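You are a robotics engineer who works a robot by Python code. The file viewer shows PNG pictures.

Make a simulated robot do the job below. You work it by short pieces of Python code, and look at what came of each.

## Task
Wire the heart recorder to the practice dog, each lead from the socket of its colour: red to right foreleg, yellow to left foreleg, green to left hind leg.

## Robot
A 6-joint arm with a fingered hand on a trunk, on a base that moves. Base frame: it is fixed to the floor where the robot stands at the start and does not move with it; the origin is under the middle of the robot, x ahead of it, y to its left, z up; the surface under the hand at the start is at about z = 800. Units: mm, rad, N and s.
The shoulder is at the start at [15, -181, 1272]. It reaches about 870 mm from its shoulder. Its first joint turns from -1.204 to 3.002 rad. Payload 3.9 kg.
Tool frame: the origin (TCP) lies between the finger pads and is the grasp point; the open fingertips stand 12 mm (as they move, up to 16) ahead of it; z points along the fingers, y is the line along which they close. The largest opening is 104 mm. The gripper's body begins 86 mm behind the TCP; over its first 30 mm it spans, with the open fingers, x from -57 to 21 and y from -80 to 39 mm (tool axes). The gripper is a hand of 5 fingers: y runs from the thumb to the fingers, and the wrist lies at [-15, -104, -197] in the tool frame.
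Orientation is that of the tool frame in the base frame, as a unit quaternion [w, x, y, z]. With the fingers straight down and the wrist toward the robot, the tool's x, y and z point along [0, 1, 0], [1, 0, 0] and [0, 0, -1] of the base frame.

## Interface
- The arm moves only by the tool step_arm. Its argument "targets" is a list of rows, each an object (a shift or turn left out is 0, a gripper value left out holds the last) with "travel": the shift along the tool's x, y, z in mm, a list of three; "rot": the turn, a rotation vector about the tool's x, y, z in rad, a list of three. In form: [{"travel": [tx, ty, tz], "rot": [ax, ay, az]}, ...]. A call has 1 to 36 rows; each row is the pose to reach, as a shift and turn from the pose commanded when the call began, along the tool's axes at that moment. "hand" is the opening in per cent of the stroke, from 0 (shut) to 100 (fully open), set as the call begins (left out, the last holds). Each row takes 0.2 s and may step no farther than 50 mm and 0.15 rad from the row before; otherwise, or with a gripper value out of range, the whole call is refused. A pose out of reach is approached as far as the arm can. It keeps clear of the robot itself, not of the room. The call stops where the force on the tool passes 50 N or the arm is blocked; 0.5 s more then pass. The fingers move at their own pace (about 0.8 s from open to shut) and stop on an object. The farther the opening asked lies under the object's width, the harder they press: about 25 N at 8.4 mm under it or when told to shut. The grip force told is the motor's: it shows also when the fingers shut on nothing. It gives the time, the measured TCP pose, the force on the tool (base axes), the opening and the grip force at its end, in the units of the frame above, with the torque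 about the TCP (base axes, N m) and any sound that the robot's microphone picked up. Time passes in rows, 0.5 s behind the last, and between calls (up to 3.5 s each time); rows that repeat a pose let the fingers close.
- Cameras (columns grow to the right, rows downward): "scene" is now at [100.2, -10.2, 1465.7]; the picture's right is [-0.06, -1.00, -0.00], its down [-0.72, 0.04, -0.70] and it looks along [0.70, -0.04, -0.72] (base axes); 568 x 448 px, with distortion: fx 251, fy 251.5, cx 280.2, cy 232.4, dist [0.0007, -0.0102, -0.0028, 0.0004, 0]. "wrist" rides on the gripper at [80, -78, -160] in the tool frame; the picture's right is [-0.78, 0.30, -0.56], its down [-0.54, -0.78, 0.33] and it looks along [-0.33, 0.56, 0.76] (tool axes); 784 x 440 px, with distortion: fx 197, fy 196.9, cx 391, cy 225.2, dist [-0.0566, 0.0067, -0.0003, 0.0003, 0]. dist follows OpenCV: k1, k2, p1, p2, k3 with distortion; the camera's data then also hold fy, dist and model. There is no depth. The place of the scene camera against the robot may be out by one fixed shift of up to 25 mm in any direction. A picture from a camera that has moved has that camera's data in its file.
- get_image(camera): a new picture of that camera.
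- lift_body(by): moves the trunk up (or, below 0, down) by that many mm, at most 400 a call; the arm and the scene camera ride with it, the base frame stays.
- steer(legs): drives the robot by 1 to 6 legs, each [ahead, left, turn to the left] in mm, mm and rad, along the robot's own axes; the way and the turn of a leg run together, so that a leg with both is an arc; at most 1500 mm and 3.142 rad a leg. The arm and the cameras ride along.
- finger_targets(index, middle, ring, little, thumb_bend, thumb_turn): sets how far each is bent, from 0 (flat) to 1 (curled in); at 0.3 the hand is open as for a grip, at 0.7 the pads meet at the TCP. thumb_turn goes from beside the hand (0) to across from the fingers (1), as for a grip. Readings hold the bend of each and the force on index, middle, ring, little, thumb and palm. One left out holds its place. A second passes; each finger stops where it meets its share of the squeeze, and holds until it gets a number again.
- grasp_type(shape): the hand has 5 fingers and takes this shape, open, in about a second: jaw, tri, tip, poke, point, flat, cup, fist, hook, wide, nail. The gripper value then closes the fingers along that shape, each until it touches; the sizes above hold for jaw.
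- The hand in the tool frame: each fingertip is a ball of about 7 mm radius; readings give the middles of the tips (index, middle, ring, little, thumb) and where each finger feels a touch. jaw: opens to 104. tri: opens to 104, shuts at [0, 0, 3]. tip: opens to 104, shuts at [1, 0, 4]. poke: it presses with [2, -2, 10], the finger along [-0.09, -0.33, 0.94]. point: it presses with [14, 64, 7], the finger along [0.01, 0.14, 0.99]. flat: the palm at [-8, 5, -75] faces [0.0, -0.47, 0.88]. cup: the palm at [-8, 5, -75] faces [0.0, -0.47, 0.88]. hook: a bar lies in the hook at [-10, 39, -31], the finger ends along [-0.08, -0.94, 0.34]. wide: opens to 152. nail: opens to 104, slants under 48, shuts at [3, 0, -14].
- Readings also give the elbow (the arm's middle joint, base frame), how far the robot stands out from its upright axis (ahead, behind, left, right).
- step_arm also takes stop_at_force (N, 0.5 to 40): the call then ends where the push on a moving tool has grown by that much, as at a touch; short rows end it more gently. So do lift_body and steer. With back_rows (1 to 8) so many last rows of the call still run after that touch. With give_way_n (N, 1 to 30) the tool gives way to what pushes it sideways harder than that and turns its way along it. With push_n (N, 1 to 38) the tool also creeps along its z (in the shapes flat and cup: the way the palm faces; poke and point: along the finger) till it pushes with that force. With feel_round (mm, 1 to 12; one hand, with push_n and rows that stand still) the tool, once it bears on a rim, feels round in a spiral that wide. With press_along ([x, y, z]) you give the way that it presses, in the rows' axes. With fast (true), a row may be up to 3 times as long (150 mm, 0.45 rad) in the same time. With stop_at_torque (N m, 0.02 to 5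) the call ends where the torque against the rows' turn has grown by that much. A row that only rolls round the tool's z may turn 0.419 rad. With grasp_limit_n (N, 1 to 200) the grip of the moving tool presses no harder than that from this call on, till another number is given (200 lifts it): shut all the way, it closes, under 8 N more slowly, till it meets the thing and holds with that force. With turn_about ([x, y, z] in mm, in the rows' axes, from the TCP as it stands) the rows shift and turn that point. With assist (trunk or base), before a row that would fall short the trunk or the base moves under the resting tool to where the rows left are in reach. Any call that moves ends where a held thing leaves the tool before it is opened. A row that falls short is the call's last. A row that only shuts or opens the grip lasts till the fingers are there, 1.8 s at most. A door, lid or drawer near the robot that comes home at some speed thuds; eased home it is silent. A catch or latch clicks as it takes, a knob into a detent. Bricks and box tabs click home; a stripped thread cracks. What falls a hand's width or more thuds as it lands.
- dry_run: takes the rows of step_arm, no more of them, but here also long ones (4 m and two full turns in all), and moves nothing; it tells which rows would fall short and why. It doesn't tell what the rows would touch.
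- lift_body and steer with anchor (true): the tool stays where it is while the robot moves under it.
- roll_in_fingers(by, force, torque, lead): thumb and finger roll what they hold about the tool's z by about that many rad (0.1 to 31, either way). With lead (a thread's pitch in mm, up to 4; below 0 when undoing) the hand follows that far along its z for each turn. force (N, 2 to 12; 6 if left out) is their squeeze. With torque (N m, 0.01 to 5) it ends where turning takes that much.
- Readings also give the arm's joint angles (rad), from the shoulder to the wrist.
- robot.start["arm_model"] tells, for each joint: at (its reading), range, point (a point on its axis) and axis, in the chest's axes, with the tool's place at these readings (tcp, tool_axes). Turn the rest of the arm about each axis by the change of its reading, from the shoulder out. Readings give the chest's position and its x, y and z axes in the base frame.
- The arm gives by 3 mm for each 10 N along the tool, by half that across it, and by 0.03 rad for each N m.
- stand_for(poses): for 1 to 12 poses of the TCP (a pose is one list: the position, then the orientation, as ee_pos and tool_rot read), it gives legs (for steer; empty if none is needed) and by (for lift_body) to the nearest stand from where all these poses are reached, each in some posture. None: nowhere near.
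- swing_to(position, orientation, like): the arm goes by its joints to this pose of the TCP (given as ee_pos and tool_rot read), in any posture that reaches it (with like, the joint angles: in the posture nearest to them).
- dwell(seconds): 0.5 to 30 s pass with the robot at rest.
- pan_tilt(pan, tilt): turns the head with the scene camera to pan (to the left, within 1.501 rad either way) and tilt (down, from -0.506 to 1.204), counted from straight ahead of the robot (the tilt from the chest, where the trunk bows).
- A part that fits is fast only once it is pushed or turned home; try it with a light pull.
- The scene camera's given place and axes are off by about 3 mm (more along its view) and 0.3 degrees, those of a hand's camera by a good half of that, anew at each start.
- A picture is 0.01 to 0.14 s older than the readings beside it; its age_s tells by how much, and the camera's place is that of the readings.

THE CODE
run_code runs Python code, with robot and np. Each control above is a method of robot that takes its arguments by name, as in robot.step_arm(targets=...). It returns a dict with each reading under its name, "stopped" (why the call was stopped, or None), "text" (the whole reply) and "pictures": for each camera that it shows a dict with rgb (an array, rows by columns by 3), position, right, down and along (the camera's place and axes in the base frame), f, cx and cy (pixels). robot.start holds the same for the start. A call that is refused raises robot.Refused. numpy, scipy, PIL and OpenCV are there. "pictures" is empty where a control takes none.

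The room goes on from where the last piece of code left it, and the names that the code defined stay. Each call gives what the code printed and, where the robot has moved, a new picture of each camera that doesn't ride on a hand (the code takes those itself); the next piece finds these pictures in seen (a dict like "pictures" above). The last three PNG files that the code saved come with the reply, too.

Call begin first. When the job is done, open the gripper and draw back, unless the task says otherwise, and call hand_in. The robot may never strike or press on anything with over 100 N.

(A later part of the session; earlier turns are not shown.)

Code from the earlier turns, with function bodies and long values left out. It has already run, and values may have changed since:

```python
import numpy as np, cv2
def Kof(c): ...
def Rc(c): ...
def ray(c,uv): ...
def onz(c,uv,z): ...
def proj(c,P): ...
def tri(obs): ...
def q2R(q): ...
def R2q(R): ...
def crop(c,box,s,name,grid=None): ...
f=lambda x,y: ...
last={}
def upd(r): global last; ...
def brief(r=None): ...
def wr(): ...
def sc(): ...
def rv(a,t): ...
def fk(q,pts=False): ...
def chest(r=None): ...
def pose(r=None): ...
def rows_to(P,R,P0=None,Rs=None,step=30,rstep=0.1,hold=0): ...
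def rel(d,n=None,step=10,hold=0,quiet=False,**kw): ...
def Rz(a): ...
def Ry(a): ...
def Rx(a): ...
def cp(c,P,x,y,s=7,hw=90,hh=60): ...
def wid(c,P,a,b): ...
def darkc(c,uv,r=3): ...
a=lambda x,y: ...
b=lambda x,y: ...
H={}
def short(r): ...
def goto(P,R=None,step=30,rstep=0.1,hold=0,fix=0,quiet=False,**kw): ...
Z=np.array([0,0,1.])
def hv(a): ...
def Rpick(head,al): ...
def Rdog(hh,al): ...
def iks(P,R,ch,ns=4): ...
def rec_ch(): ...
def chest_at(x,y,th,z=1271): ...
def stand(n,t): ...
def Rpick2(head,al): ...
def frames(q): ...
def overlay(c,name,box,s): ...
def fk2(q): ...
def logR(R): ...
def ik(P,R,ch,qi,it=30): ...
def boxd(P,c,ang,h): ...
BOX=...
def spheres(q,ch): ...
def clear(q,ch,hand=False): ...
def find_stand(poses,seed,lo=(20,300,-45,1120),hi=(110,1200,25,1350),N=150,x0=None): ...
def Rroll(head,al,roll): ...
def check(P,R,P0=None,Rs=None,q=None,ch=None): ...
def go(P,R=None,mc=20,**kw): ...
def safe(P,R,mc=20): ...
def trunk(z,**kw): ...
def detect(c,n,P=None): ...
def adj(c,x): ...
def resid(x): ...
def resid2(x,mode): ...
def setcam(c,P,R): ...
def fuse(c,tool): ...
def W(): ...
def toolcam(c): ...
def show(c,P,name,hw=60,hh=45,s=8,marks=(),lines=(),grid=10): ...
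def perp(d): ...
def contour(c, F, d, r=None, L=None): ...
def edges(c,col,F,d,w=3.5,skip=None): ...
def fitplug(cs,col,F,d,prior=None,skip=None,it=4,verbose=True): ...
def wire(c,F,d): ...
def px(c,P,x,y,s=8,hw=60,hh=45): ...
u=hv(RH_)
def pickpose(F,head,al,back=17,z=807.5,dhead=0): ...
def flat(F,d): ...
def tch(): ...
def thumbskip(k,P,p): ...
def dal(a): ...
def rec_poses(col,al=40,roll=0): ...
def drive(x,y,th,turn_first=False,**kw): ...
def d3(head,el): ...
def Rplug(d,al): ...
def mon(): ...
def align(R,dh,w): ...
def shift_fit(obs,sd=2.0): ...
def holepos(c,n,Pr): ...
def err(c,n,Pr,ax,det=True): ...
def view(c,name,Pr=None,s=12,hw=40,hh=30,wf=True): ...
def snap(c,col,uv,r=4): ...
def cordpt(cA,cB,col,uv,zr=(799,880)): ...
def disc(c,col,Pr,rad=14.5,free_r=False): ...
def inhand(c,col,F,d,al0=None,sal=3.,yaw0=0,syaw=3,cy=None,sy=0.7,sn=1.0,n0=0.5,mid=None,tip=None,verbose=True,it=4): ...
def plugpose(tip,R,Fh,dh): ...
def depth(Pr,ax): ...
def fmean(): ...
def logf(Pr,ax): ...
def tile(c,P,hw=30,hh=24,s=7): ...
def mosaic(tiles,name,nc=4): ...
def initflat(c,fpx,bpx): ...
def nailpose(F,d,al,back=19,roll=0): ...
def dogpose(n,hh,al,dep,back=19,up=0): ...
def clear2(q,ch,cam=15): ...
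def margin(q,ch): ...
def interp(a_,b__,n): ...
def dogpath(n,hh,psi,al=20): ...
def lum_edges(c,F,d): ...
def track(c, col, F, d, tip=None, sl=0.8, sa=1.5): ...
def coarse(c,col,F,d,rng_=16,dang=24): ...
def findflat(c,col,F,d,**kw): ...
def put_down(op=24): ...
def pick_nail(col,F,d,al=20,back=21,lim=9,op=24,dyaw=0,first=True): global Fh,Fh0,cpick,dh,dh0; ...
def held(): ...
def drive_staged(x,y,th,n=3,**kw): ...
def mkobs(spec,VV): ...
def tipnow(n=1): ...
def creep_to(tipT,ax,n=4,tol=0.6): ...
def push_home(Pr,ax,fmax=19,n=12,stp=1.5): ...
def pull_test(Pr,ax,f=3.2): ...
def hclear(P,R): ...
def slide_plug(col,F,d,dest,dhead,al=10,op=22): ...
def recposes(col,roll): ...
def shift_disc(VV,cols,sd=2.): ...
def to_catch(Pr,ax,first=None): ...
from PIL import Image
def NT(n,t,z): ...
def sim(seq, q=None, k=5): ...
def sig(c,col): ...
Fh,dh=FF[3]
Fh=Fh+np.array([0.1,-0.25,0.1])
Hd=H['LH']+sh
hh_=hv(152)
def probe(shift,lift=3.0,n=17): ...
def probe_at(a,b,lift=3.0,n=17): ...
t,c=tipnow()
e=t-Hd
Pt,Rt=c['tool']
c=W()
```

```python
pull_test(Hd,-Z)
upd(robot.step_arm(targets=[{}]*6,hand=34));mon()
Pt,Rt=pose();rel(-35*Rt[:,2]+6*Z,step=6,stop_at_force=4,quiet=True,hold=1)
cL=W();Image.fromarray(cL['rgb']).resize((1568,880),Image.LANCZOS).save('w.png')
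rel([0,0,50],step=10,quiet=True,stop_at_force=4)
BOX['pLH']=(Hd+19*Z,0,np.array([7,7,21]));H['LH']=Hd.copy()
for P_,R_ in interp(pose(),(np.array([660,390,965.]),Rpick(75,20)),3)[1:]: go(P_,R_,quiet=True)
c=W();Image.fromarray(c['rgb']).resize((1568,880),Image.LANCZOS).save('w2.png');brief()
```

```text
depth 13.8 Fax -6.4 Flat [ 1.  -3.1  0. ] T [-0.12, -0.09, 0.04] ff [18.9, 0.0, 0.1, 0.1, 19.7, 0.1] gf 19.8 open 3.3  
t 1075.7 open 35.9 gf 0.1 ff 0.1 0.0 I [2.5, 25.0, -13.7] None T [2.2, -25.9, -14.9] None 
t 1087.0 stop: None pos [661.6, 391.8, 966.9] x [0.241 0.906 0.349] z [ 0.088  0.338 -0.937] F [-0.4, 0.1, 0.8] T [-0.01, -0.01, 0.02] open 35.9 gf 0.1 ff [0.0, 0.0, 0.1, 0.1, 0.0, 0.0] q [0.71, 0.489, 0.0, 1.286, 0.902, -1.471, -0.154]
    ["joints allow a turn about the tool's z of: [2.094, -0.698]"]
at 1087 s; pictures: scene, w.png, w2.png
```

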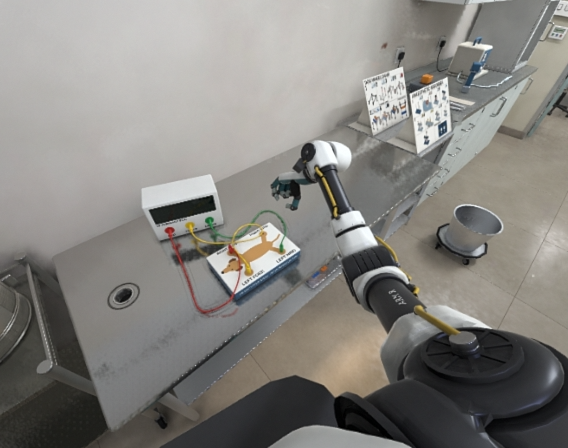

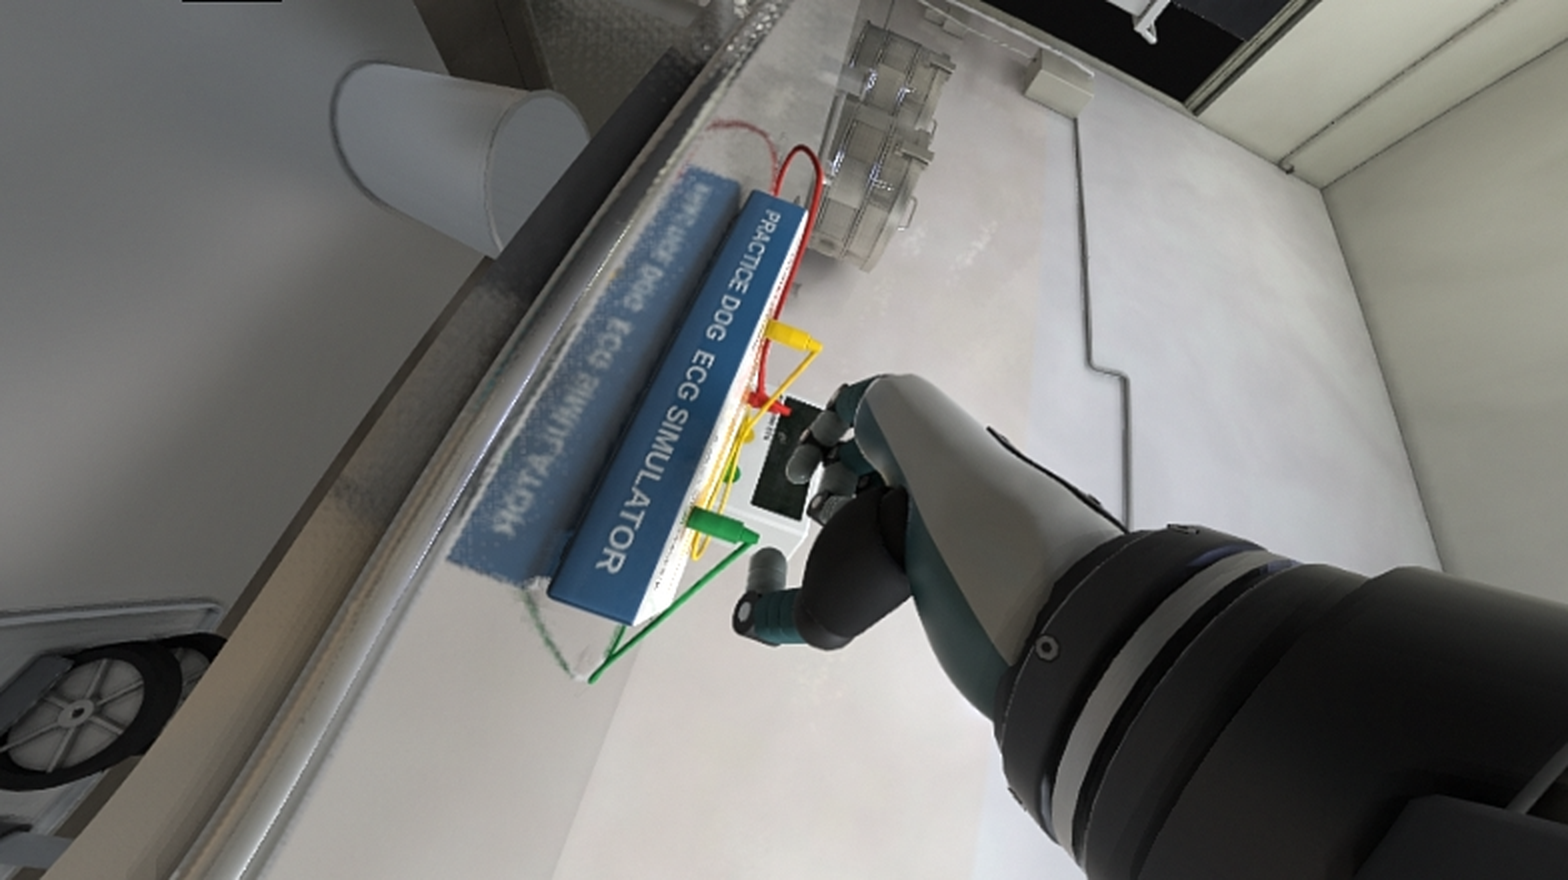

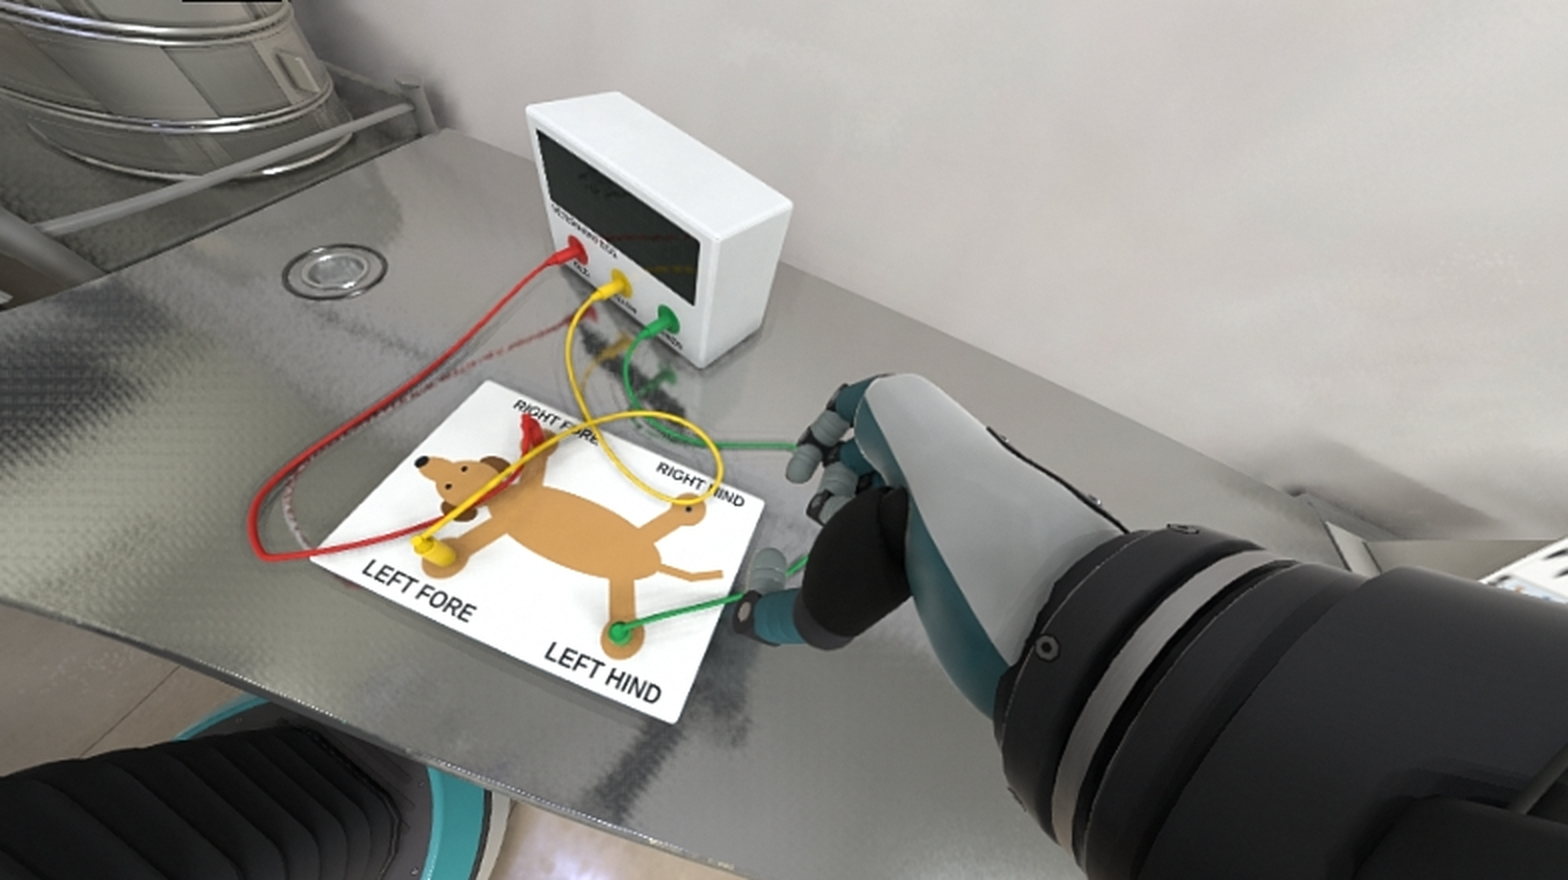

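```python
upd(robot.step_arm(targets=[{}]*5,hand=100))
go([650,340,1000],Rpick(80,20),quiet=True,hold=2)
upd(robot.dwell(seconds=5));print(last.get('heard'))
c2=W()
T_=[]
for n,ax,cc in (('red',u,c2),('yellow',u,c2),('green',u,c2),('RF',-Z,c2),('LF',-Z,cL),('LH',-Z,cL)):
    T_.append(show(cc,H[n]-14*ax,'v0.png',hw=26,hh=22,s=10,lines=wire(cc,H[n],ax)[:4]))
mosaic(T_,'v0.png',3)
Image.fromarray(c2['rgb']).resize((1568,880),Image.LANCZOS).save('w2.png')
s=sc();crop(s,(130,160,340,330),6,'s.png');brief()
```

```text
None
t 1099.7 stop: None pos [648.8, 338.1, 997.8] x [0.168 0.925 0.341] z [ 0.061  0.336 -0.94 ] F [-0.7, -1.0, -0.2] T [0.02, -0.01, -0.03] open 97.7 gf 0.0 ff [0.0, 0.0, 0.0, 0.1, 0.1, 0.0] q [0.941, 0.536, 0.0, 0.97, 0.937, -1.531, -0.387]
    ['mean force: [0.06, 0.05, 0.02]']
at 1102 s; pictures: scene, v0.png, w2.png, s.png
```

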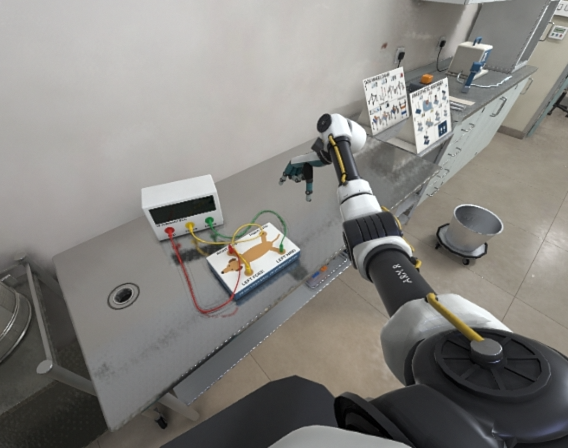

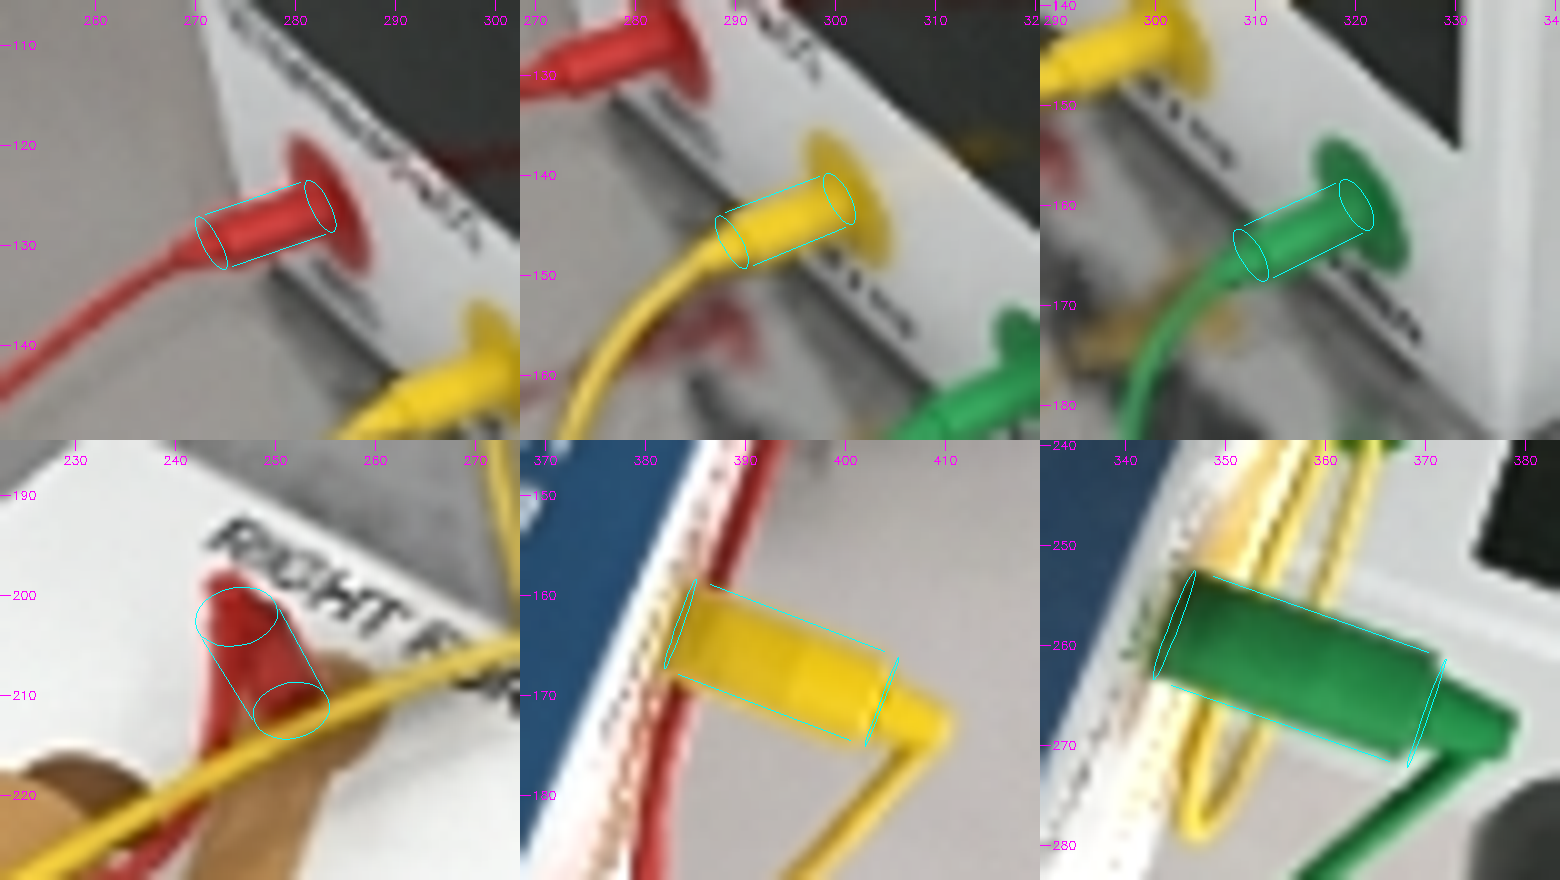

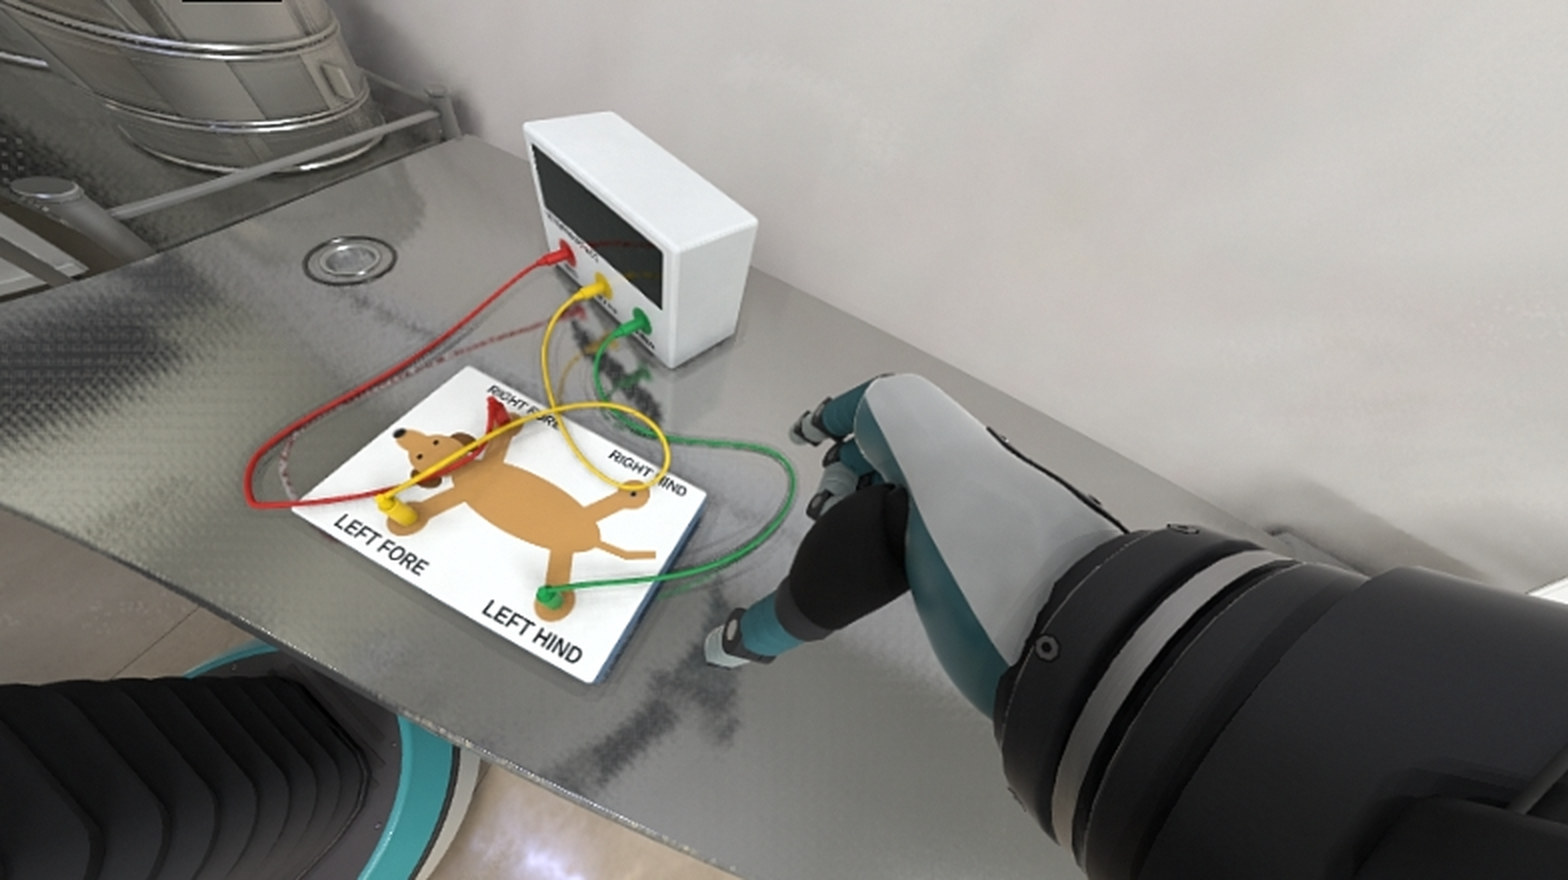

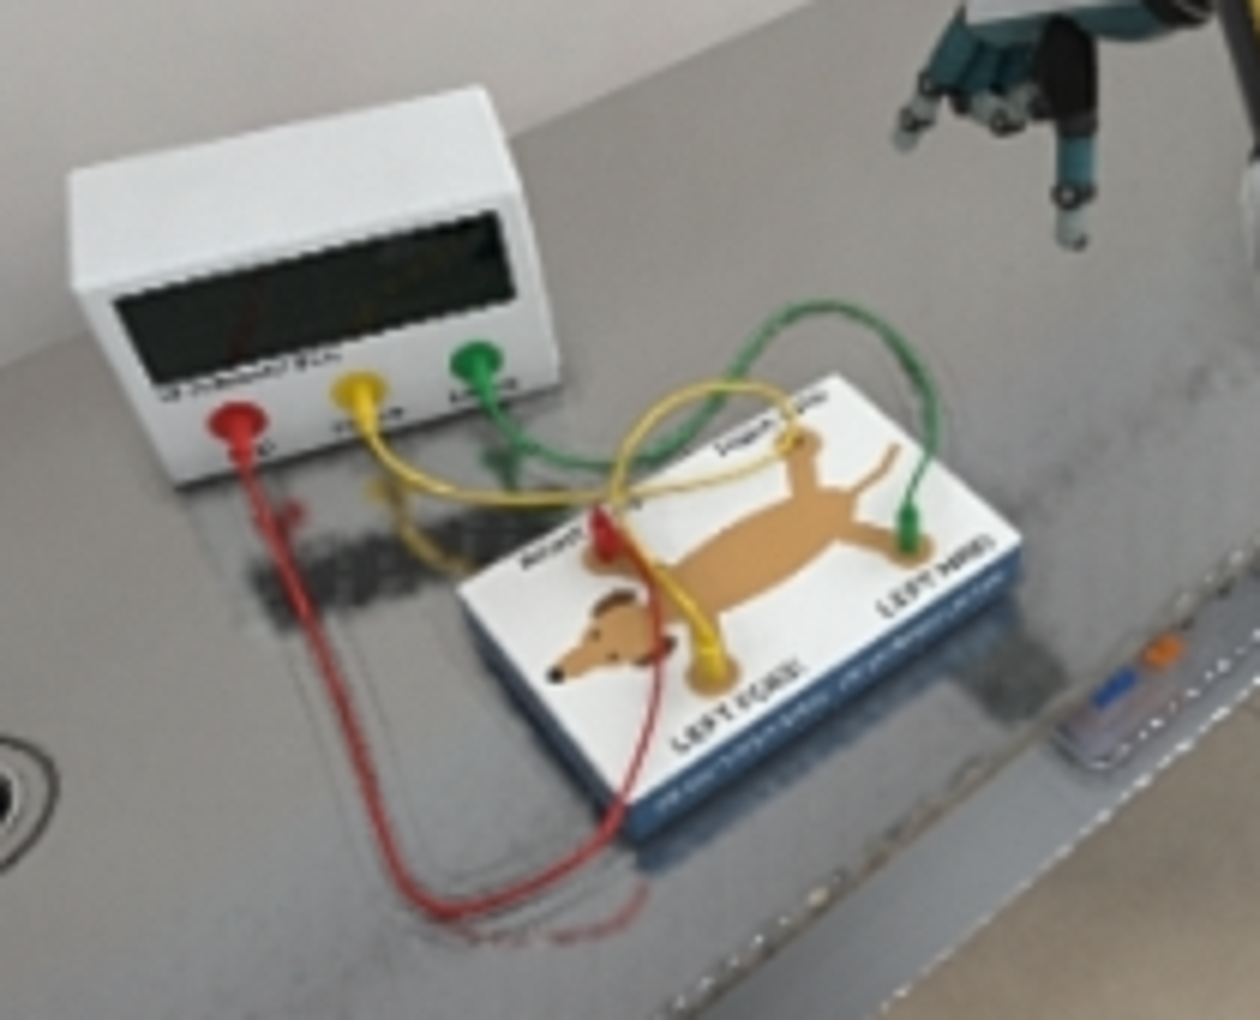

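Request:
hand_in()

```text
Handed in.
```

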